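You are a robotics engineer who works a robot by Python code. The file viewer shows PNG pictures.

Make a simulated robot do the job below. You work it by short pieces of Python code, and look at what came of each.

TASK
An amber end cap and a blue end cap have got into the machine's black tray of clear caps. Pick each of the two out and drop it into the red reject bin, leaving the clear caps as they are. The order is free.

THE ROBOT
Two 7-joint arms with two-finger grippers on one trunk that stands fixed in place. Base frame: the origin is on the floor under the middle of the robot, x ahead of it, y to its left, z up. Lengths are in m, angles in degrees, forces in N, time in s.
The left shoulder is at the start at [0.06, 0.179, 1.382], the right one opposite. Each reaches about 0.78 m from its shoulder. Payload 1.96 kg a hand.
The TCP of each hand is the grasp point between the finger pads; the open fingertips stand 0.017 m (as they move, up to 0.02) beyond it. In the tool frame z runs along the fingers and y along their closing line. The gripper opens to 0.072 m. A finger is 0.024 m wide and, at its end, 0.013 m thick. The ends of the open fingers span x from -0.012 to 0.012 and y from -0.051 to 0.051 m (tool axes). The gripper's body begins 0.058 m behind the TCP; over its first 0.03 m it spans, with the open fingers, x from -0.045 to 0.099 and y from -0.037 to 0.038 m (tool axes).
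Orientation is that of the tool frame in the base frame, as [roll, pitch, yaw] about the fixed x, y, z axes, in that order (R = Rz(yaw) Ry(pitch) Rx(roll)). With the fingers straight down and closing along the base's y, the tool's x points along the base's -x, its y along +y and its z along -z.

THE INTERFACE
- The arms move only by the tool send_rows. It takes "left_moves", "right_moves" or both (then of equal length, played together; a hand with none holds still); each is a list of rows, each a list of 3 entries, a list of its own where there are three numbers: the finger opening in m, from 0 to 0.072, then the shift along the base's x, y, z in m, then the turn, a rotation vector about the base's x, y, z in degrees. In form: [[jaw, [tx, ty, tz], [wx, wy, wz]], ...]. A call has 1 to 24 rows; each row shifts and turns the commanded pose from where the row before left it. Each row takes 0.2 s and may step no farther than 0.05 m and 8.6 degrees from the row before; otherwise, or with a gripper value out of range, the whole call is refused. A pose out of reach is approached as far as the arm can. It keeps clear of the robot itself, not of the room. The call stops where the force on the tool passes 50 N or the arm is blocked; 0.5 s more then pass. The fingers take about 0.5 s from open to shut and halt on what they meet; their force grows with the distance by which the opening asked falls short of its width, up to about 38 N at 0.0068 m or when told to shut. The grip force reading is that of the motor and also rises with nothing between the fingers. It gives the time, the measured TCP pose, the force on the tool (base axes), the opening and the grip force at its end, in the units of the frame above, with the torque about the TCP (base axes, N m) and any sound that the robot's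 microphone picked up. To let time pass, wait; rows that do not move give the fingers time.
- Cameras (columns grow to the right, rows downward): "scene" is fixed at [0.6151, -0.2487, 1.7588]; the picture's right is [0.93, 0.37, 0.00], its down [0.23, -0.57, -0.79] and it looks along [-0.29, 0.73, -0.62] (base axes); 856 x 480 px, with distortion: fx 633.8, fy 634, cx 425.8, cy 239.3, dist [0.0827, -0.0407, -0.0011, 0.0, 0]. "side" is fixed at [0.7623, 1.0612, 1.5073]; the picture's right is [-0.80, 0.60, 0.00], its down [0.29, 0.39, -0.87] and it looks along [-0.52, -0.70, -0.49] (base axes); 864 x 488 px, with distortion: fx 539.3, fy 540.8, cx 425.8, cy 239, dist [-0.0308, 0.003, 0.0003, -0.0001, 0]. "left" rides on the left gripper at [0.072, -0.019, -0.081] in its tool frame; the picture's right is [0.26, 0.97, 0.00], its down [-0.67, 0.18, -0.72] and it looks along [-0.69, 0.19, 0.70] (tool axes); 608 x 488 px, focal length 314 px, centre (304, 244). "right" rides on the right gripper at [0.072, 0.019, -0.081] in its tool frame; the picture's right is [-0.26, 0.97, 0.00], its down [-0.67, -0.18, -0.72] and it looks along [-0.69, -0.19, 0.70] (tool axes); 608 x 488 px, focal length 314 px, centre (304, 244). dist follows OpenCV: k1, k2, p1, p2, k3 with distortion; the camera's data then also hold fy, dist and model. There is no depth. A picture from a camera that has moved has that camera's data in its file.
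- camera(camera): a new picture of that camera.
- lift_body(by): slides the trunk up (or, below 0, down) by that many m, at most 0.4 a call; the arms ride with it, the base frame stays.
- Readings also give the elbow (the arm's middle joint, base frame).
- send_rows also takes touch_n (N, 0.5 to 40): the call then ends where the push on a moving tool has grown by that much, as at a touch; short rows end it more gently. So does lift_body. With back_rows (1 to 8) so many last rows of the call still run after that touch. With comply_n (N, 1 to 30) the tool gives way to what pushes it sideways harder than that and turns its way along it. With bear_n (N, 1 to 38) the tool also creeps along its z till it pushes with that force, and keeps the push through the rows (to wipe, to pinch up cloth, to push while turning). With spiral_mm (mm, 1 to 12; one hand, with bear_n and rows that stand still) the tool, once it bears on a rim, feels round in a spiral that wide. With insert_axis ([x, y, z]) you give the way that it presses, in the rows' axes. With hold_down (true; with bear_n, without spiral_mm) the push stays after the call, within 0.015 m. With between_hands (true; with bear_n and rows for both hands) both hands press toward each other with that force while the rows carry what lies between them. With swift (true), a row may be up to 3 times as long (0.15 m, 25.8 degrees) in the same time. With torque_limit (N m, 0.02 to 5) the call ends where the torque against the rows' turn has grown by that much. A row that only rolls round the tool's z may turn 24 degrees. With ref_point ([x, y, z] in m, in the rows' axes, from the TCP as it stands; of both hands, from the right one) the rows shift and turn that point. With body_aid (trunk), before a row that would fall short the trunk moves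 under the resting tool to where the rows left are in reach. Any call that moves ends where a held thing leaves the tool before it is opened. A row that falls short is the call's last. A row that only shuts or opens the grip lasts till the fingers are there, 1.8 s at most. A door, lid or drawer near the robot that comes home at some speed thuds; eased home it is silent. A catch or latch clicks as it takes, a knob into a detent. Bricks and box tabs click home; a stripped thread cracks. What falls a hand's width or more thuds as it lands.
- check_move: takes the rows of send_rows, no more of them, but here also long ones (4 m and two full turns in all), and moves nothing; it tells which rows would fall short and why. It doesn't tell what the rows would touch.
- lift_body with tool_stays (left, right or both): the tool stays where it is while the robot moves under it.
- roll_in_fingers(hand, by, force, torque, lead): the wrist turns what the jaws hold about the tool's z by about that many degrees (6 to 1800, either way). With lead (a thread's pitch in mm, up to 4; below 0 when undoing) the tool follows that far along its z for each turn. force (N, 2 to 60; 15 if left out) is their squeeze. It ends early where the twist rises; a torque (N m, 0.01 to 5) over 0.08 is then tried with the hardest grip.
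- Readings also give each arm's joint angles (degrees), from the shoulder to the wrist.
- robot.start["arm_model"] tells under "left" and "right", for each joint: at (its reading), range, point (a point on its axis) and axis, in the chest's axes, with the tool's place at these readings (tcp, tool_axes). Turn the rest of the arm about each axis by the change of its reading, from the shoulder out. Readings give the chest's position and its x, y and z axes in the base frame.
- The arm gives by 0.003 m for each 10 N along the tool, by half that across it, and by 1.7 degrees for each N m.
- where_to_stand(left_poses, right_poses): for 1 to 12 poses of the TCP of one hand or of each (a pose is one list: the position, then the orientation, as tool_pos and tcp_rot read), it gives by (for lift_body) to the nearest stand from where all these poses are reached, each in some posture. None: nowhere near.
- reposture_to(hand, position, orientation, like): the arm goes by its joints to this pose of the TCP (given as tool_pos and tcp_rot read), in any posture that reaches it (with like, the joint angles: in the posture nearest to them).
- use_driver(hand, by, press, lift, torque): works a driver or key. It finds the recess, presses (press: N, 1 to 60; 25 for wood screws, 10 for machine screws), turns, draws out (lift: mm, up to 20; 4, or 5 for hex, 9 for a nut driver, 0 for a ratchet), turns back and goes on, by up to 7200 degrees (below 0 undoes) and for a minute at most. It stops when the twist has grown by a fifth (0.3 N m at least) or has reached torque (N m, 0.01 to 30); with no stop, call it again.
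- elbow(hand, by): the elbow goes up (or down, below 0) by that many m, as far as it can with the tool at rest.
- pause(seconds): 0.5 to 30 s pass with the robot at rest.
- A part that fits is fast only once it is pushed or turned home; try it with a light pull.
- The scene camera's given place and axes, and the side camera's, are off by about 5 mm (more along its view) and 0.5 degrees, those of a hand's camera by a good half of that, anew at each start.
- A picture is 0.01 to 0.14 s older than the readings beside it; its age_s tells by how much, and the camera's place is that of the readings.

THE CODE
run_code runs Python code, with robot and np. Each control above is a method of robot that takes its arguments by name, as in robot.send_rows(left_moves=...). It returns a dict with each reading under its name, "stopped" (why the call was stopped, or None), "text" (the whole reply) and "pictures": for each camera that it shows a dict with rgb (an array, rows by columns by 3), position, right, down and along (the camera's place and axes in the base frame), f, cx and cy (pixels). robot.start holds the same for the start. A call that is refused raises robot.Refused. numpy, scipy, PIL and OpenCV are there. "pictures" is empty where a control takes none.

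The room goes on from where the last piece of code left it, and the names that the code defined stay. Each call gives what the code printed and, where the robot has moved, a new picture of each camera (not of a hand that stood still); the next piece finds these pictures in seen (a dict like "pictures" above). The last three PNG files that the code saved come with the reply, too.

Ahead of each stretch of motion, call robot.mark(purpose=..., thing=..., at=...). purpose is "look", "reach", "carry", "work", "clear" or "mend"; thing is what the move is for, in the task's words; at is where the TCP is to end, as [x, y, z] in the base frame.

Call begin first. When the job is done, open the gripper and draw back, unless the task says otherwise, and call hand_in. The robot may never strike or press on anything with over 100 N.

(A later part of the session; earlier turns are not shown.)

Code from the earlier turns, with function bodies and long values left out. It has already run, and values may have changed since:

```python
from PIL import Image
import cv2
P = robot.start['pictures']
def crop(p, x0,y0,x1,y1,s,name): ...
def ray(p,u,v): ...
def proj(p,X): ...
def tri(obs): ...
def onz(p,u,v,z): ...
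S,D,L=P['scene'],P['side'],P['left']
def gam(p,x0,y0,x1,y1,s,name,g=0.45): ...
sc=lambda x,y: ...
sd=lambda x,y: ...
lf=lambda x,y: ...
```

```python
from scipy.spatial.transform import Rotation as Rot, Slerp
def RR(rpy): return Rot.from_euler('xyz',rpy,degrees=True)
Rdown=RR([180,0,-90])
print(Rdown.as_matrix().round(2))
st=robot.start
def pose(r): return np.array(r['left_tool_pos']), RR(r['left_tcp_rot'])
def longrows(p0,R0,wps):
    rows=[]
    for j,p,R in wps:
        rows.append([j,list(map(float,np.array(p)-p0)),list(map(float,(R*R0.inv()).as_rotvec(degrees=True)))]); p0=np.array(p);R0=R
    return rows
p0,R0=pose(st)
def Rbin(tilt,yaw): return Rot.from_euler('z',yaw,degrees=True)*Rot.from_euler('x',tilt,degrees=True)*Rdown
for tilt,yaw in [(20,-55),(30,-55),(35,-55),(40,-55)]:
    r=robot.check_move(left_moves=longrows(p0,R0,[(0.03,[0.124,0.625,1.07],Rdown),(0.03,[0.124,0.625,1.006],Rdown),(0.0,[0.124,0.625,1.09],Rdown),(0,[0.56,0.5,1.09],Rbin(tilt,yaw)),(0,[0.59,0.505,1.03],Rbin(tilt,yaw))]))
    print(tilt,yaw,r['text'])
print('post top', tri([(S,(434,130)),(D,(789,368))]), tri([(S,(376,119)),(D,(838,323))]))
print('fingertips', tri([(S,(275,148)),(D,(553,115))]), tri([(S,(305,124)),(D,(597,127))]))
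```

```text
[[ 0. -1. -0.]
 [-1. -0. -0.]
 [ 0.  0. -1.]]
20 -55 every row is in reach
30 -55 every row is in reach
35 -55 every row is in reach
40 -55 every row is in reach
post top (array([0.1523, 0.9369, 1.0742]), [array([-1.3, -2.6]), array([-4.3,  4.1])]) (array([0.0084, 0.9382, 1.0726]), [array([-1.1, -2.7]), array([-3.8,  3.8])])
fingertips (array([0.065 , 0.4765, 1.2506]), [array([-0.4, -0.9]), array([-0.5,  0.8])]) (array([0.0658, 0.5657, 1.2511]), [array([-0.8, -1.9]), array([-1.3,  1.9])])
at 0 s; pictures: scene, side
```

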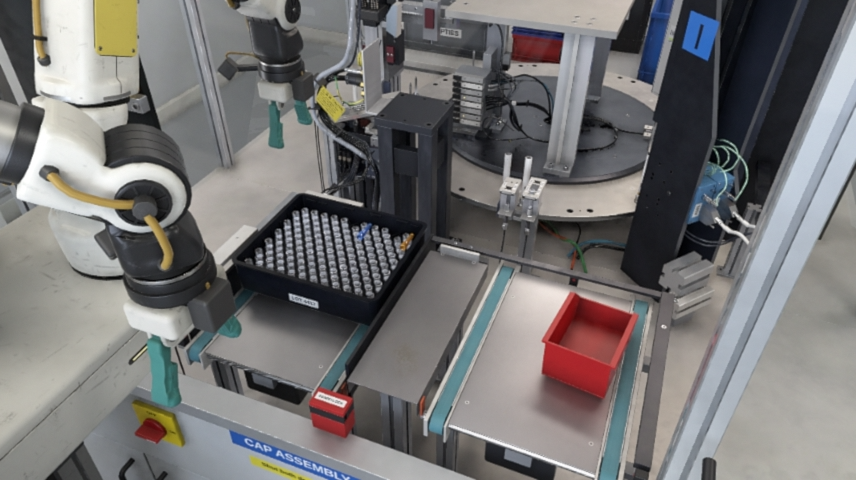

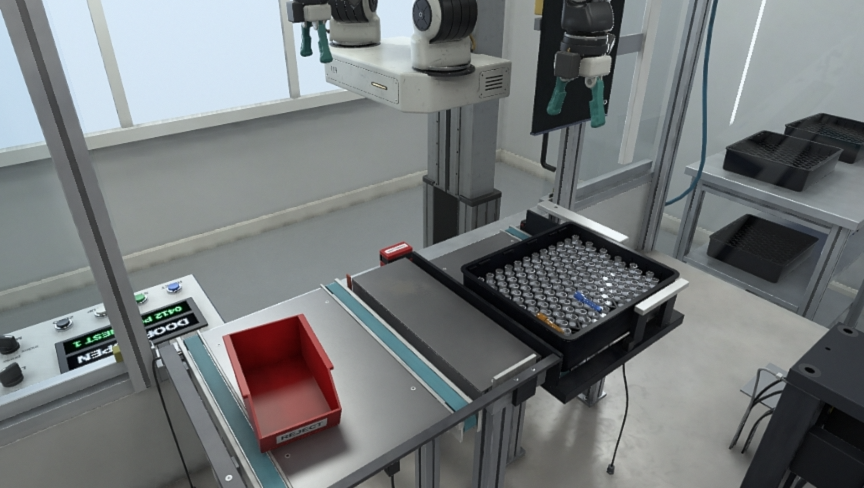

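```python
def snap(cam,n=6):
    ps=[robot.camera(camera=cam)['pictures'][cam] for _ in range(n)]
    p=dict(ps[-1]); p['rgb']=np.mean([q['rgb'].astype(float) for q in ps],0); return p
V={}
V['start']={c:snap(c) for c in('left','scene','side')}; V['start']['r']=robot.start
def ease(t): return t*t*(3-2*t)
def path_rows(p0,R0,pts,R1,jaw,n=None,vmax=0.04,wmax=7.5,j0=None,rot_span=(0,1)):
    # Bezier through control points, eased
    C=np.array([p0]+list(pts),float)
    from scipy.special import comb
    m=len(C)-1
    tt=np.linspace(0,1,400)
    B=sum(comb(m,i)*(tt**i*(1-tt)**(m-i))[:,None]*C[i] for i in range(m+1))
    s=np.r_[0,np.cumsum(np.linalg.norm(np.diff(B,axis=0),axis=1))]
    ang=np.degrees((R1*R0.inv()).magnitude())
    if n is None: n=int(np.ceil(max(1.5*s[-1]/vmax,1.5*ang/wmax/(rot_span[1]-rot_span[0]),2)))
    u=ease(np.linspace(0,1,n+1))
    Pp=np.stack([np.interp(u*s[-1],s,B[:,k]) for k in range(3)],1)
    ur=np.clip((u-rot_span[0])/(rot_span[1]-rot_span[0]),0,1)
    Rs=Slerp([0,1],Rot.concatenate([R0,R1]))(ur)
    return [[float(jaw),list(map(float,Pp[i+1]-Pp[i])),list(map(float,(Rs[i+1]*Rs[i].inv()).as_rotvec(degrees=True)))] for i in range(n)]
def show(r):
    print({k:r[k] for k in r if k.startswith('left') or k in('stopped','clock','chest position')}); 
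Rblue=RR([180,0,-87])
robot.mark(purpose='reach',thing='blue end cap',at=[0.126,0.626,1.006])
p0,R0=pose(robot.start)
rows=path_rows(p0,R0,[[0.126,0.626,1.16],[0.126,0.626,1.055]],Rblue,0.028)
print(len(rows))
r=robot.send_rows(left_moves=rows); print(r['text'])
V['h1']={c:snap(c) for c in('left','scene','side')}; V['h1']['r']=r
crop(V['h1']['left'],0,0,608,400,2,'a.png')
```

```text
19
clock: 5.0
left_tool_pos: [0.1261, 0.6234, 1.0562]
left_tcp_rot: [179.7, -0.1, -87.1]
left_force: [0.6, -0.3, -0.4]
left_wrist_torque: [0.05, 0.0, -0.03]
left_width: 0.028
left_finger_force: 0.0
left_joint angles: [71.0, 60.4, -13.6, 87.7, 20.9, 34.5, -2.4]
left_elbow: [0.134, 0.4199, 1.4843]
right_tool_pos: [0.2752, 0.0448, 1.3148]
right_tcp_rot: [179.9, 0.2, -179.9]
right_force: [0.1, 0.5, -0.6]
right_wrist_torque: [-0.02, 0.01, 0.0]
right_width: 0.072
right_finger_force: 0.1
right_joint angles: [-39.0, -1.1, 6.7, 125.8, 0.1, 55.0, 45.6]
right_elbow: [0.0783, -0.1592, 1.6534]
left joints allow a turn about the tool's z of: [220.0, -200.0]
trunk travel left (down, up): [-0.927, 0.063]
chest position: [0.001, 0.0034, 1.3812]
chest axes: [[1.0, 0.0, -0.0004], [0.0, 1.0, -0.0019], [0.0004, 0.0019, 1.0]]
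at 5 s; pictures: scene, left, side, a.png
```

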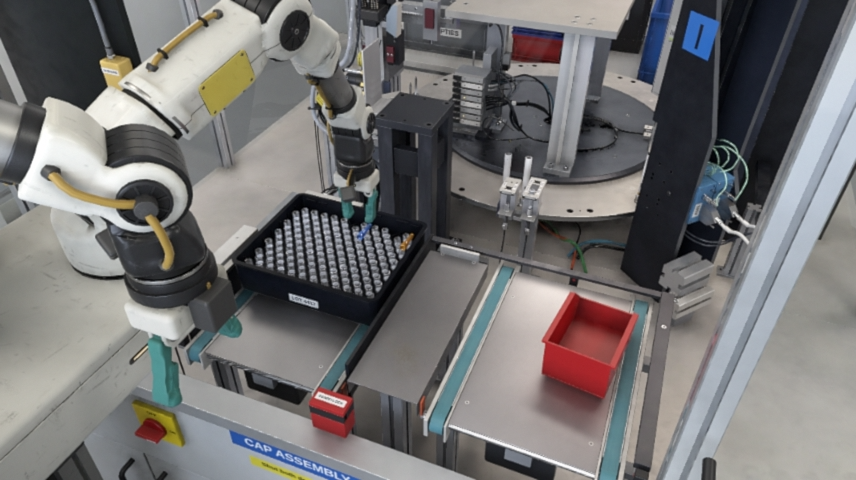

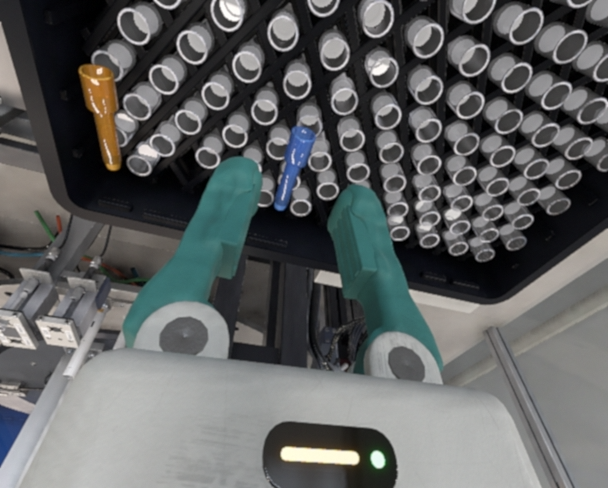

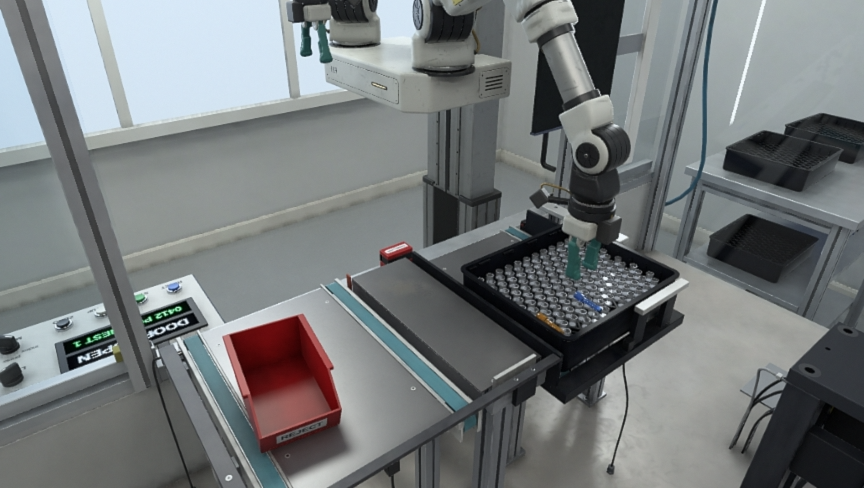

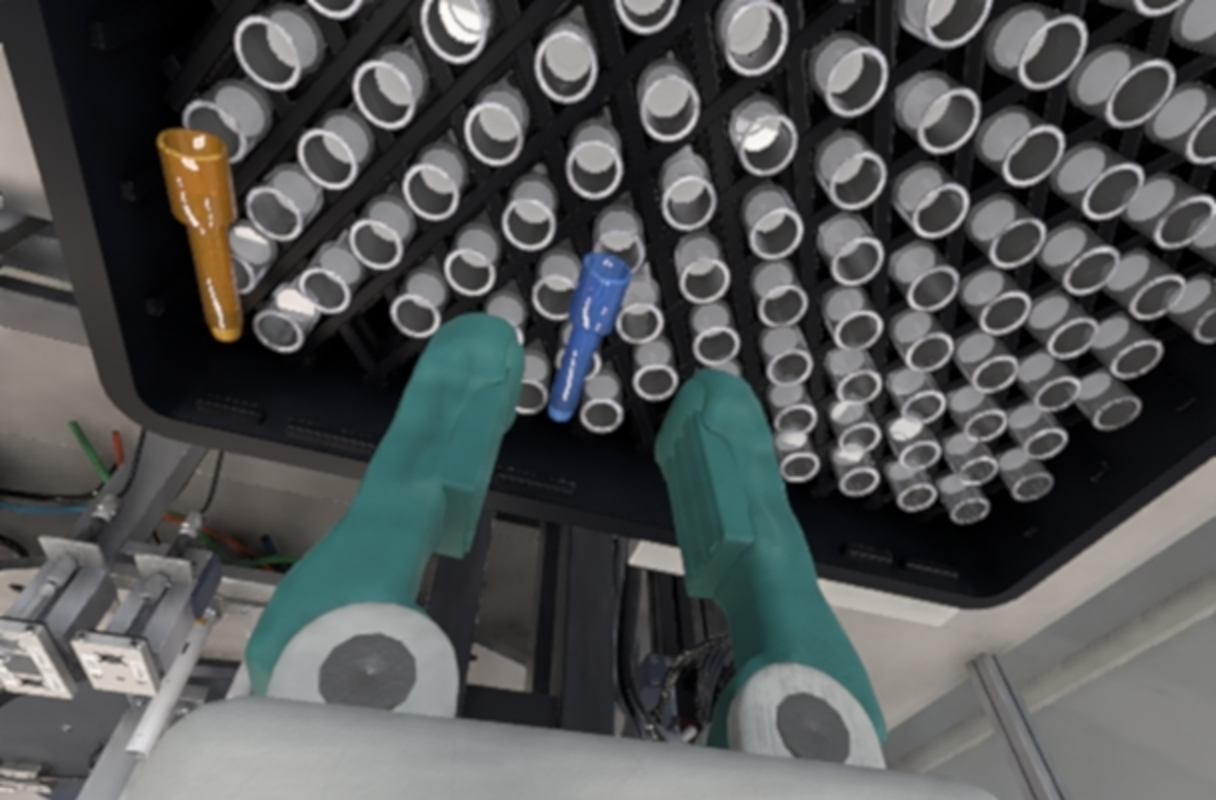

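```python
def rect(p,z,x0=-0.07,x1=0.26,y0=0.44,y1=0.72,res=0.00025):
    xs=np.arange(x0,x1,res); ys=np.arange(y1,y0,-res)
    X,Y=np.meshgrid(xs,ys)
    W=np.stack([X.ravel(),Y.ravel(),np.full(X.size,z)],1)
    uv=projf(p,W).reshape(X.shape+(2,)).astype(np.float32)
    return cv2.remap(p['rgb'].astype(np.float32),uv[...,0],uv[...,1],cv2.INTER_CUBIC),xs,ys
def projf(p,X):
    X=np.atleast_2d(np.array(X,float))-np.array(p['position'])
    z=X@np.array(p['along']); x=X@np.array(p['right'])/z; y=X@np.array(p['down'])/z
    k1,k2,p1,p2,k3=np.array(p.get('dist',np.zeros(5)),float)
    r2=x*x+y*y; g=1+k1*r2+k2*r2*r2
    xd=x*g+2*p1*x*y+p2*(r2+2*x*x); yd=y*g+p1*(r2+2*y*y)+2*p2*x*y
    return np.stack([p['f']*xd+p['cx'],p.get('fy',p['f'])*yd+p['cy']],1)
for nm,k in(('a.png','h1'),('b.png','start')):
    im,xs,ys=rect(V[k]['left'],0.985); Image.fromarray(np.clip(im,0,255).astype(np.uint8)).save(nm)
im,xs,ys=rect(V['start']['side'],0.985); Image.fromarray(np.clip(im,0,255).astype(np.uint8)).save('c.png')
for k in V:
    p,R=pose(V[k]['r']); c=V[k]['left']
    print(R.inv().apply(c['position']-p).round(4), R.inv().apply(c['along']).round(4), R.inv().apply(c['right']).round(4))
```

```text
[ 0.0735 -0.02   -0.0806] [-0.6922  0.1877  0.6969] [0.2637 0.9646 0.0022]
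[ 0.0711 -0.0186 -0.0791] [-0.6884  0.1877  0.7006] [0.2645 0.9644 0.0017]
at 5 s; pictures: a.png, b.png, c.png
```

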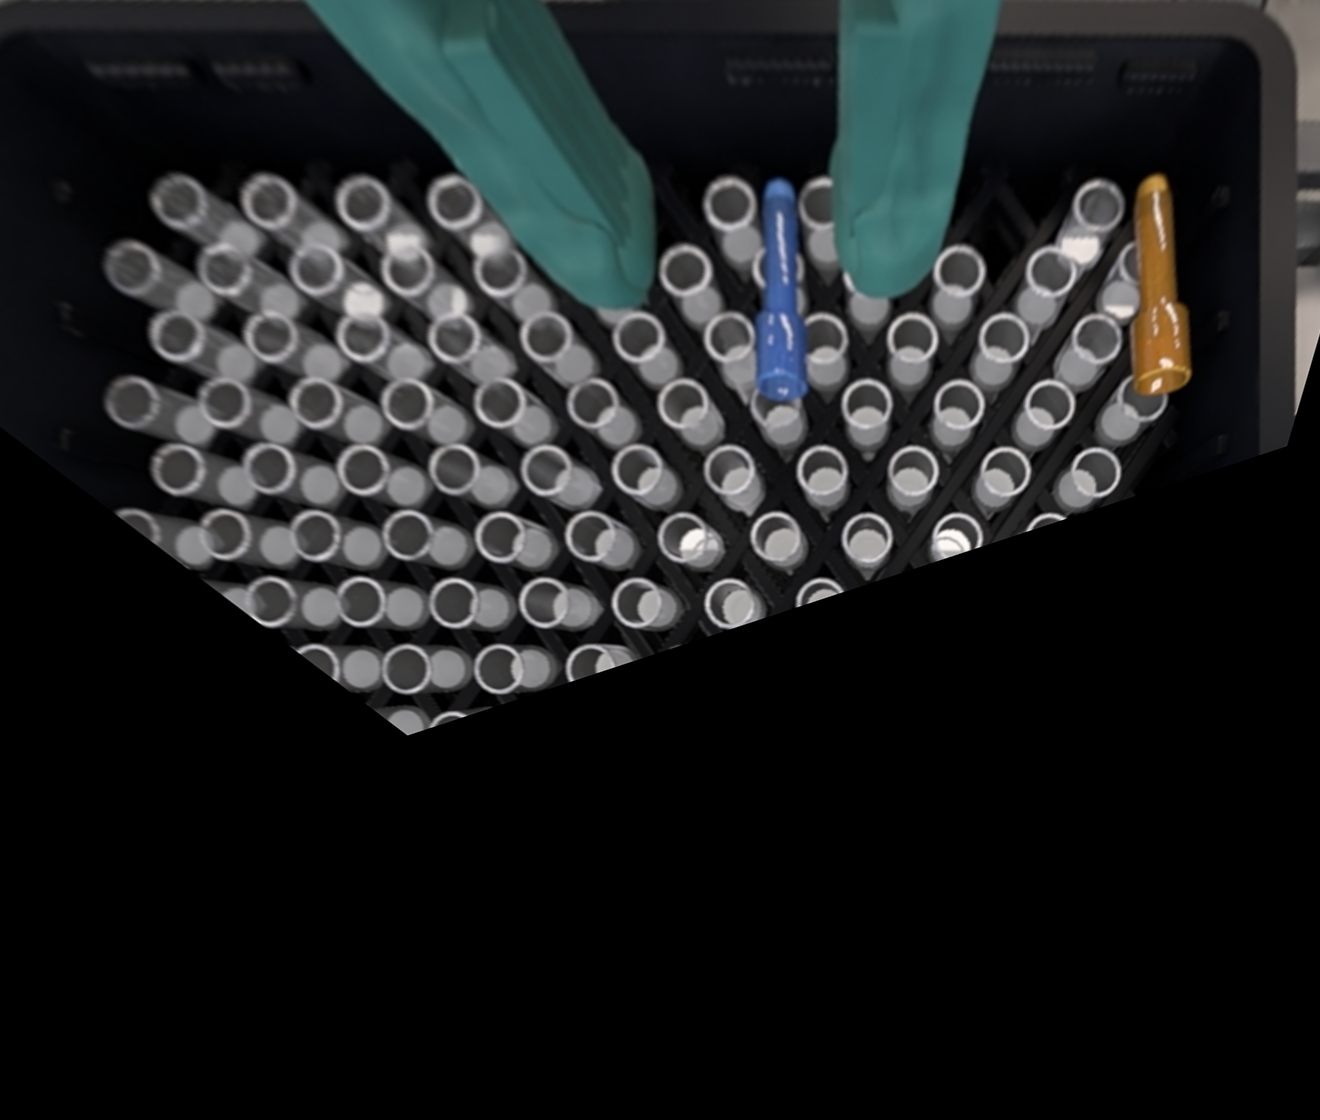

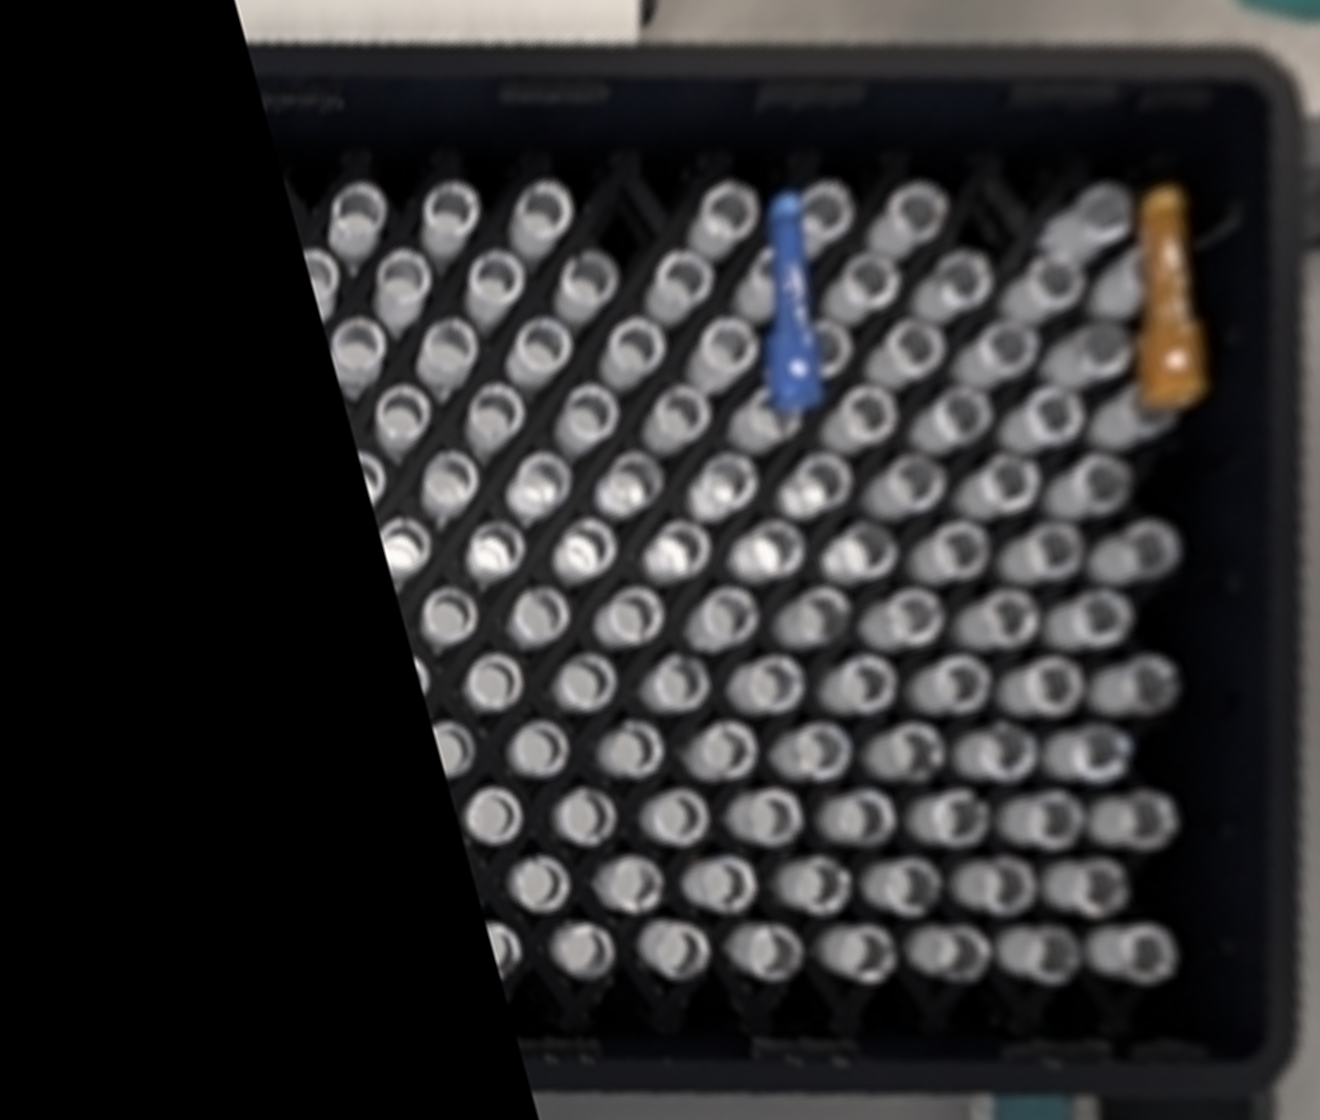

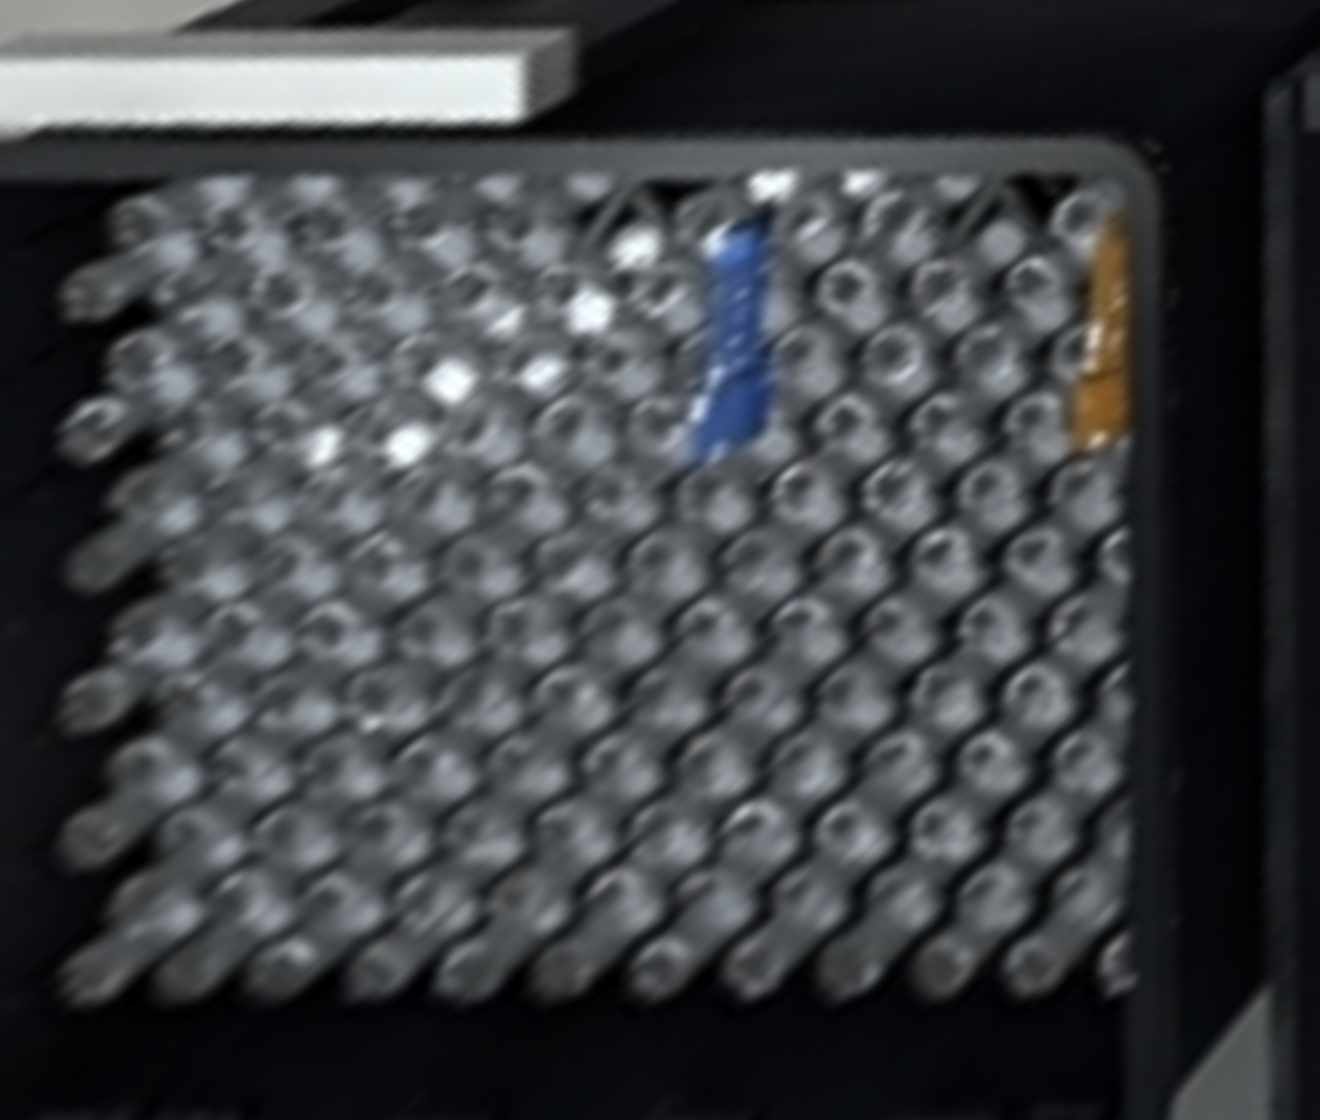

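```python
def rings(p,z,guess):
    im,xs,ys=rect(p,z); g=im.mean(2)
    yy,xx=np.mgrid[-32:33,-32:33]; rr=np.hypot(xx,yy)
    T=np.exp(-((rr-22.5)/2.5)**2)-0.5*np.exp(-((rr-15.5)/2.5)**2)-0.5*np.exp(-((rr-29.5)/2.5)**2)
    T-= (rr<32)*T.sum()/(rr<32).sum()
    sco=cv2.filter2D(g,-1,T.astype(np.float32))
    sat=cv2.blur(im.max(2)-im.min(2),(55,55)); blk=cv2.blur((g==0).astype(np.float32),(55,55))
    out={}
    for j in range(12):
        for i in range(-11,2):
            if j%2==0 and (i>0 or i<-10): continue
            if j%2==1 and (i>0): continue
            if j==0 and i in(-1,-5): continue
            ii=i+0.5*(j%2)
            u,v=guess(ii,j); u=int(round(u));v=int(round(v))
            if sat[v,u]>9 or blk[v,u]>0.05: continue
            w=sco[v-7:v+8,u-7:u+8]; a,b=np.unravel_index(w.argmax(),w.shape)
            if a in(0,14) or b in (0,14): continue
            out[(ii,j)]=projf(p,[xs[u-7+b],ys[v-7+a],z])[0]
    return out
O={}
O['h1']=rings(V['h1']['left'],0.985,lambda i,j:(1097+91.8*i,205+0.4*i+66.7*j))
O['start']=rings(V['start']['left'],0.985,lambda i,j:(1104+93.3*i,210+67.4*j))
print({k:len(v) for k,v in O.items()})
from scipy.optimize import least_squares
def corr(p,w,t=np.zeros(3)):
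    M=np.stack([p['right'],p['down'],p['along']],1); M=Rot.from_matrix(M).as_matrix()
    M2=M@Rot.from_rotvec(w,degrees=True).as_matrix()
    q=dict(p); q['right'],q['down'],q['along']=M2.T; q['position']=np.array(p['position'])+M@t; return q
def lat(x,keys):
    k=np.array(keys,float); c,s=np.cos(np.radians(x[5])),np.sin(np.radians(x[5]))
    a=k[:,0]*x[3]; b=-k[:,1]*x[4]
    return np.stack([x[0]+c*a-s*b,x[1]+s*a+c*b,np.full(len(k),x[2])],1)
def res(x):
    o=[x[6:9]/0.3,x[9:12]/0.002]
    for n,k in enumerate(O):
        e=x[12+6*n:18+6*n]; o+= [e[:3]/0.05,e[3:]/0.0002]
        q=corr(V[k]['left'],x[6:9]+e[:3],x[9:12]+e[3:]); keys=list(O[k])
        o.append(((projf(q,lat(x,keys))-np.array([O[k][a] for a in keys]))/0.5).ravel())
    return np.concatenate(o)
x0=np.r_[0.205,0.668,0.985,0.023,0.0167,0,np.zeros(6+6*len(O))]
f=least_squares(res,x0,loss='soft_l1',x_scale='jac'); X=f.x
np.set_printoptions(suppress=True,linewidth=150)
print(X.round(4), np.sqrt(np.mean(f.fun**2))); print(np.sqrt(np.diag(np.linalg.inv(f.jac.T@f.jac))).round(4))
gam(V['h1']['left'],170,110,430,330,5,'a.png',0.8)
gam(V['h1']['side'],550,215,640,325,10,'b.png',0.7)
gam(V['h1']['scene'],320,165,410,255,12,'c.png',0.7)
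```

```text
{'h1': 60, 'start': 90}
[ 0.2053  0.6693  0.9815  0.0235  0.017  -0.144   0.0189  0.0594 -0.0399  0.0009 -0.0013 -0.0013  0.0024 -0.031   0.0026 -0.     -0.     -0.
 -0.0019  0.0337 -0.0037  0.     -0.     -0.    ] 0.4699606986237633
[0.0007 0.0009 0.0026 0.0001 0.     0.3029 0.0984 0.2187 0.2195 0.0007 0.0019 0.0019 0.0486 0.0576 0.0442 0.0002 0.0002 0.0002 0.0488 0.0595 0.0446
 0.0002 0.0002 0.0002]
at 5 s; pictures: a.png, b.png, c.png
```

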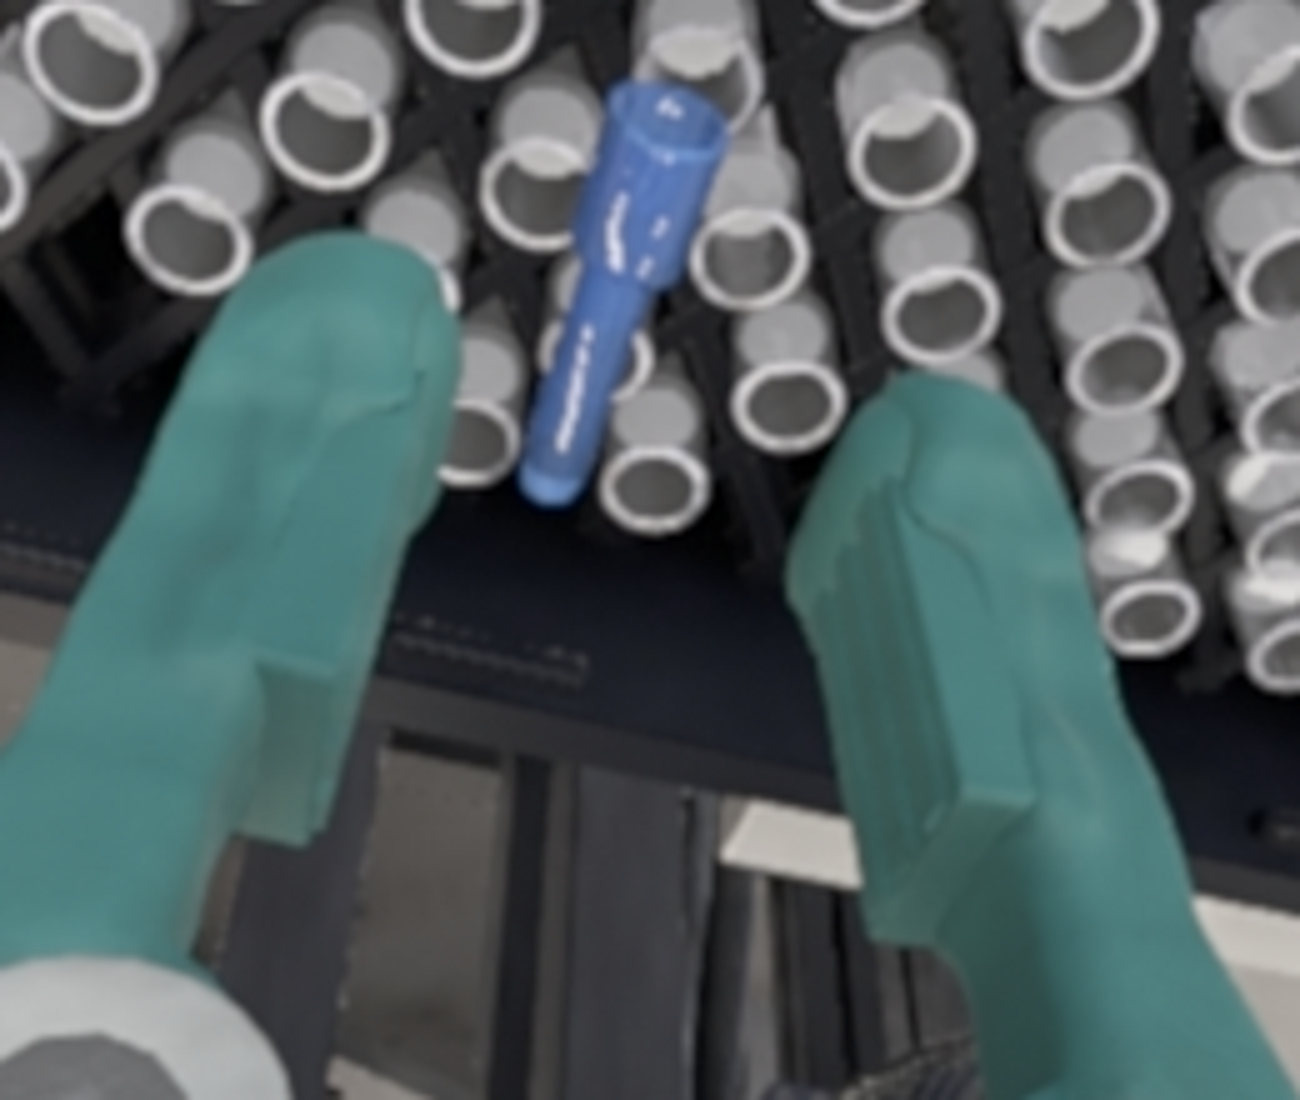

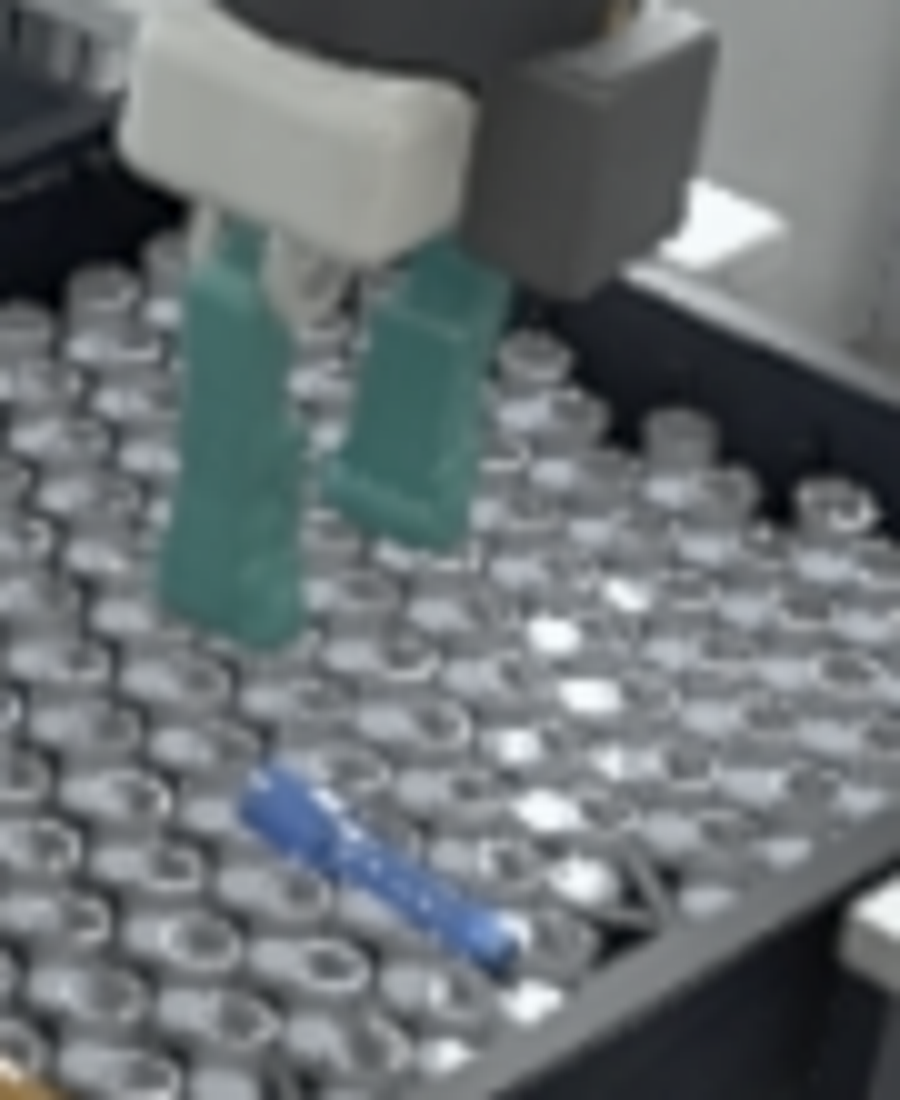

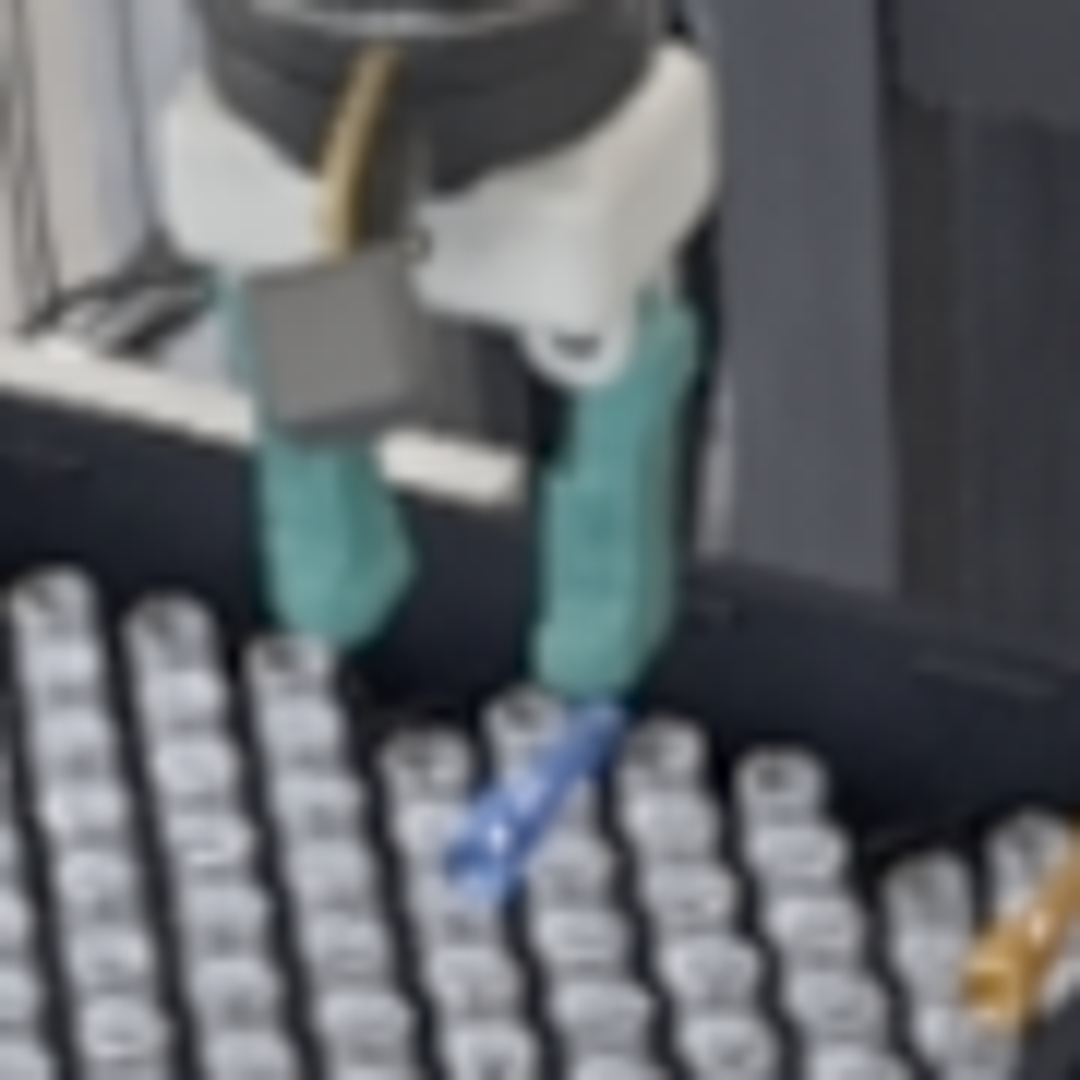

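```python
camoff=np.array([0.072,-0.019,-0.081])
Mc=np.stack([[0.263,0.965,0.0],[-0.673,0.184,-0.716],[-0.691,0.188,0.698]],1); Mc=Rot.from_matrix(Mc).as_matrix()
toolcam=dict(position=camoff,right=Mc[:,0],down=Mc[:,1],along=Mc[:,2],f=314.4,cx=304.,cy=244.)
def tcp_from_cam(c):
    M=Rot.from_matrix(np.stack([c['right'],c['down'],c['along']],1)); R=M*Rot.from_matrix(Mc).inv()
    return np.array(c['position'])-R.apply(camoff),R
for k in V:
    p,R=tcp_from_cam(V[k]['left']); print(p.round(4),R.as_euler('xyz',degrees=True).round(2))
def sym(a,b,c=toolcam):
    f=least_squares(lambda x:np.r_[projf(c,x*[1,-1,1])[0]-a,projf(c,x)[0]-b],[0.01,0.02,0]); return f.x.round(4),f.fun.round(1)
g=lambda x,y:np.array((170+x/5-.5,110+y/5-.5))
print('pad rear',sym(g(335,672),g(962,797)))
print('pad rear outer',sym(g(258,660),g(1030,803)))
print('groove',sym(g(412,400),g(905,490)))
print('tip sil',sym(g(355,232),g(950,378)))
print('hinge',sym(np.array([183.3,335.3]),np.array([406,363.8])))
Q={k:corr(V[k]['left'],X[6:9]+X[12+6*n:15+6*n],X[9:12]) for n,k in enumerate(O)}
for nm,k in(('a.png','h1'),('b.png','start')):
    im,xs,ys=rect(Q[k],0.9877,0.10,0.26,0.59,0.72,0.000125); im=(255*(np.clip(im,0,255)/255)**0.6).astype(np.uint8).copy()
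    for x in np.arange(0.10,0.26,0.01): cv2.line(im,(int(round((x-0.1)/0.000125)),0),(int(round((x-0.1)/0.000125)),15),(255,255,0),1)
    Image.fromarray(im).save(nm)
```

```text
[0.0661 0.5264 1.2688] [-179.92    0.01  179.94]
[0.1258 0.624  1.054 ] [179.83  -0.28 -87.01]
pad rear (array([-0.0006,  0.0208, -0.0136]), array([-0.2,  1. ,  0.2, -1.1]))
pad rear outer (array([-0.0002,  0.0255, -0.0138]), array([-0. ,  0.2,  0. , -0.2]))
groove (array([0.0003, 0.0194, 0.0155]), array([ 0.4, -1.6, -0.4,  1.7]))
tip sil (array([-0.0008,  0.0266,  0.0363]), array([-0.1,  0.5,  0.1, -0.6]))
hinge (array([ 0.0007,  0.0283, -0.0457]), array([-0. ,  0.4,  0.1, -0.4]))
at 5 s; pictures: a.png, b.png
```

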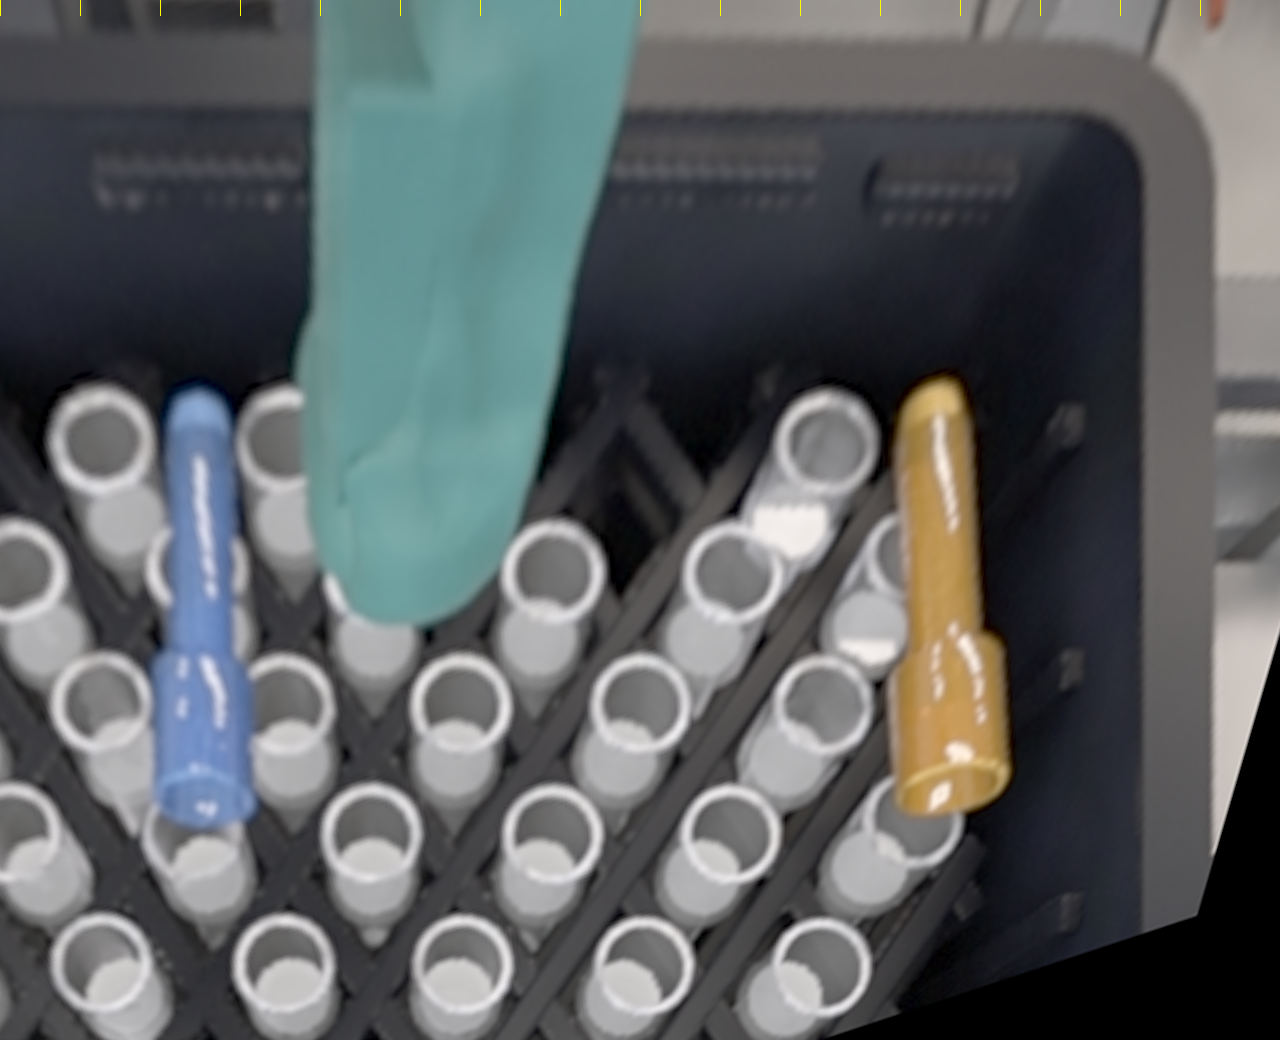

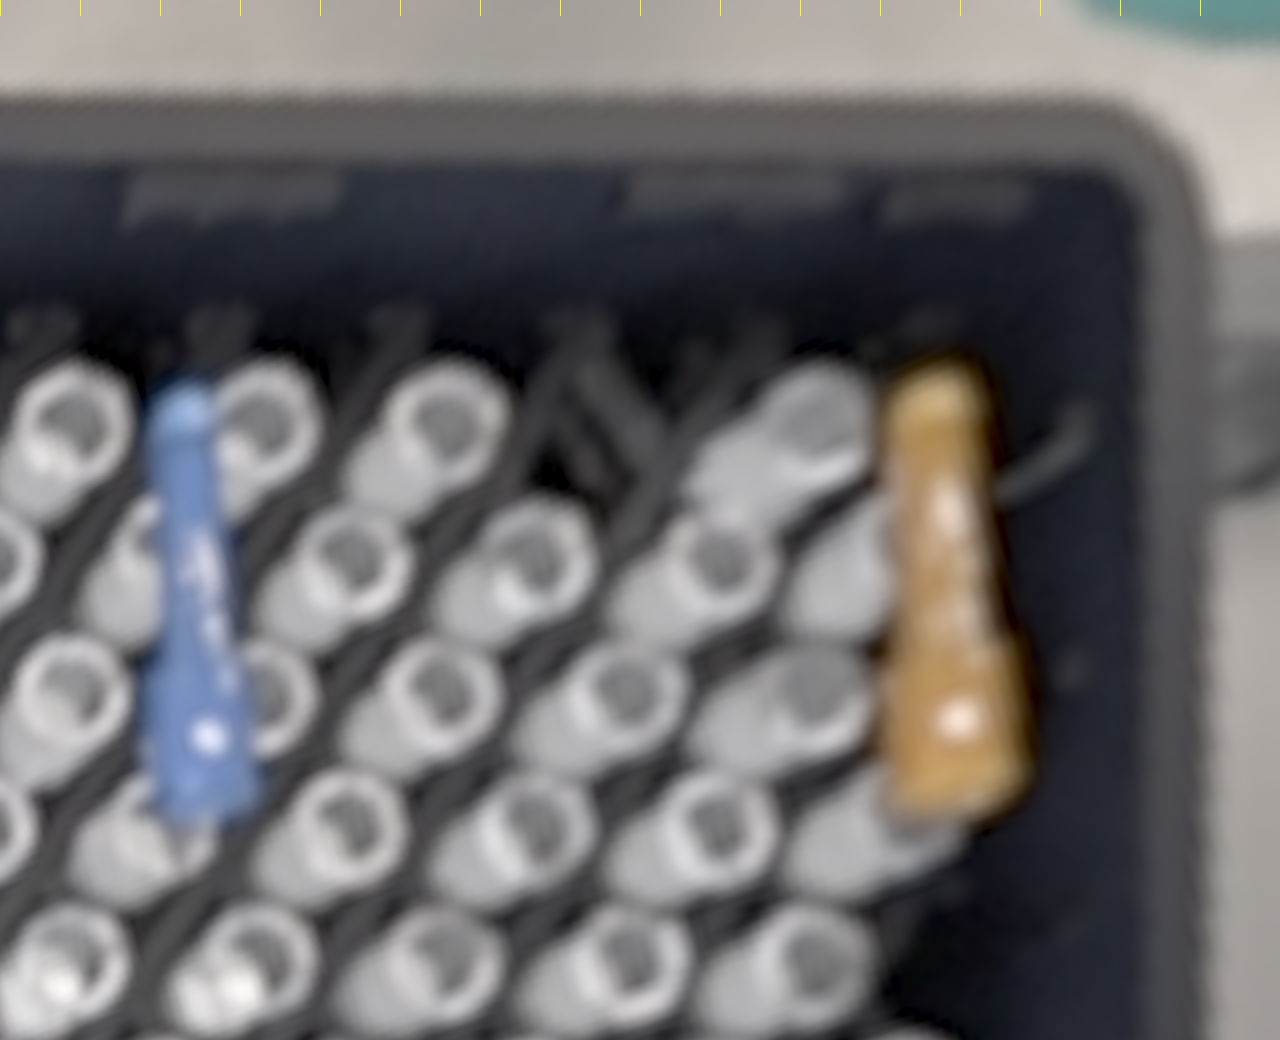

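```python
gam(V['start']['left'],120,130,460,400,4,'a.png',0.8)
def fingermask(p):
    a=p['rgb'].astype(float); return (a[...,1]-a[...,0])
def contours(p,thr):
    m=cv2.resize(fingermask(p),None,fx=4,fy=4,interpolation=cv2.INTER_CUBIC)
    cs,_=cv2.findContours((m>thr).astype(np.uint8),cv2.RETR_EXTERNAL,cv2.CHAIN_APPROX_NONE)
    cs=sorted(cs,key=cv2.contourArea)[::-1]
    return [(c[:,0]+.5)/4-.5 for c in cs]
# view in tool frame: columns = y/range, rows = angle in the xz plane
def toolview(p,cam=toolcam,xpl=0.011,res=0.0001):
    ys=np.arange(-0.06,0.06,res); zs=np.arange(0.035,-0.065,-res)
    Y,Z=np.meshgrid(ys,zs); W=np.stack([np.full(Y.size,xpl),Y.ravel(),Z.ravel()],1)
    uv=projf(cam,W).reshape(Y.shape+(2,)).astype(np.float32)
    im=np.clip(cv2.remap(p['rgb'].astype(np.float32),uv[...,0],uv[...,1],cv2.INTER_CUBIC),0,255)
    im=(255*(im/255)**0.8).astype(np.uint8).copy()
    for y in np.arange(-0.05,0.051,0.01):
        for z in np.arange(-0.06,0.031,0.01): cv2.circle(im,(int(round((y+0.06)/res)),int(round((0.035-z)/res))),2,(255,0,0) if abs(y)<1e-6 or abs(z)<1e-6 else (255,255,0),-1)
    return im
tc=dict(toolcam); tc['position']=np.array([0.072,-0.016,-0.081])
Image.fromarray(toolview(V['start']['left'],tc)).save('b.png')
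Image.fromarray(toolview(V['h1']['left'],tc)).save('c.png')
```

```text
at 5 s; pictures: a.png, b.png, c.png
```

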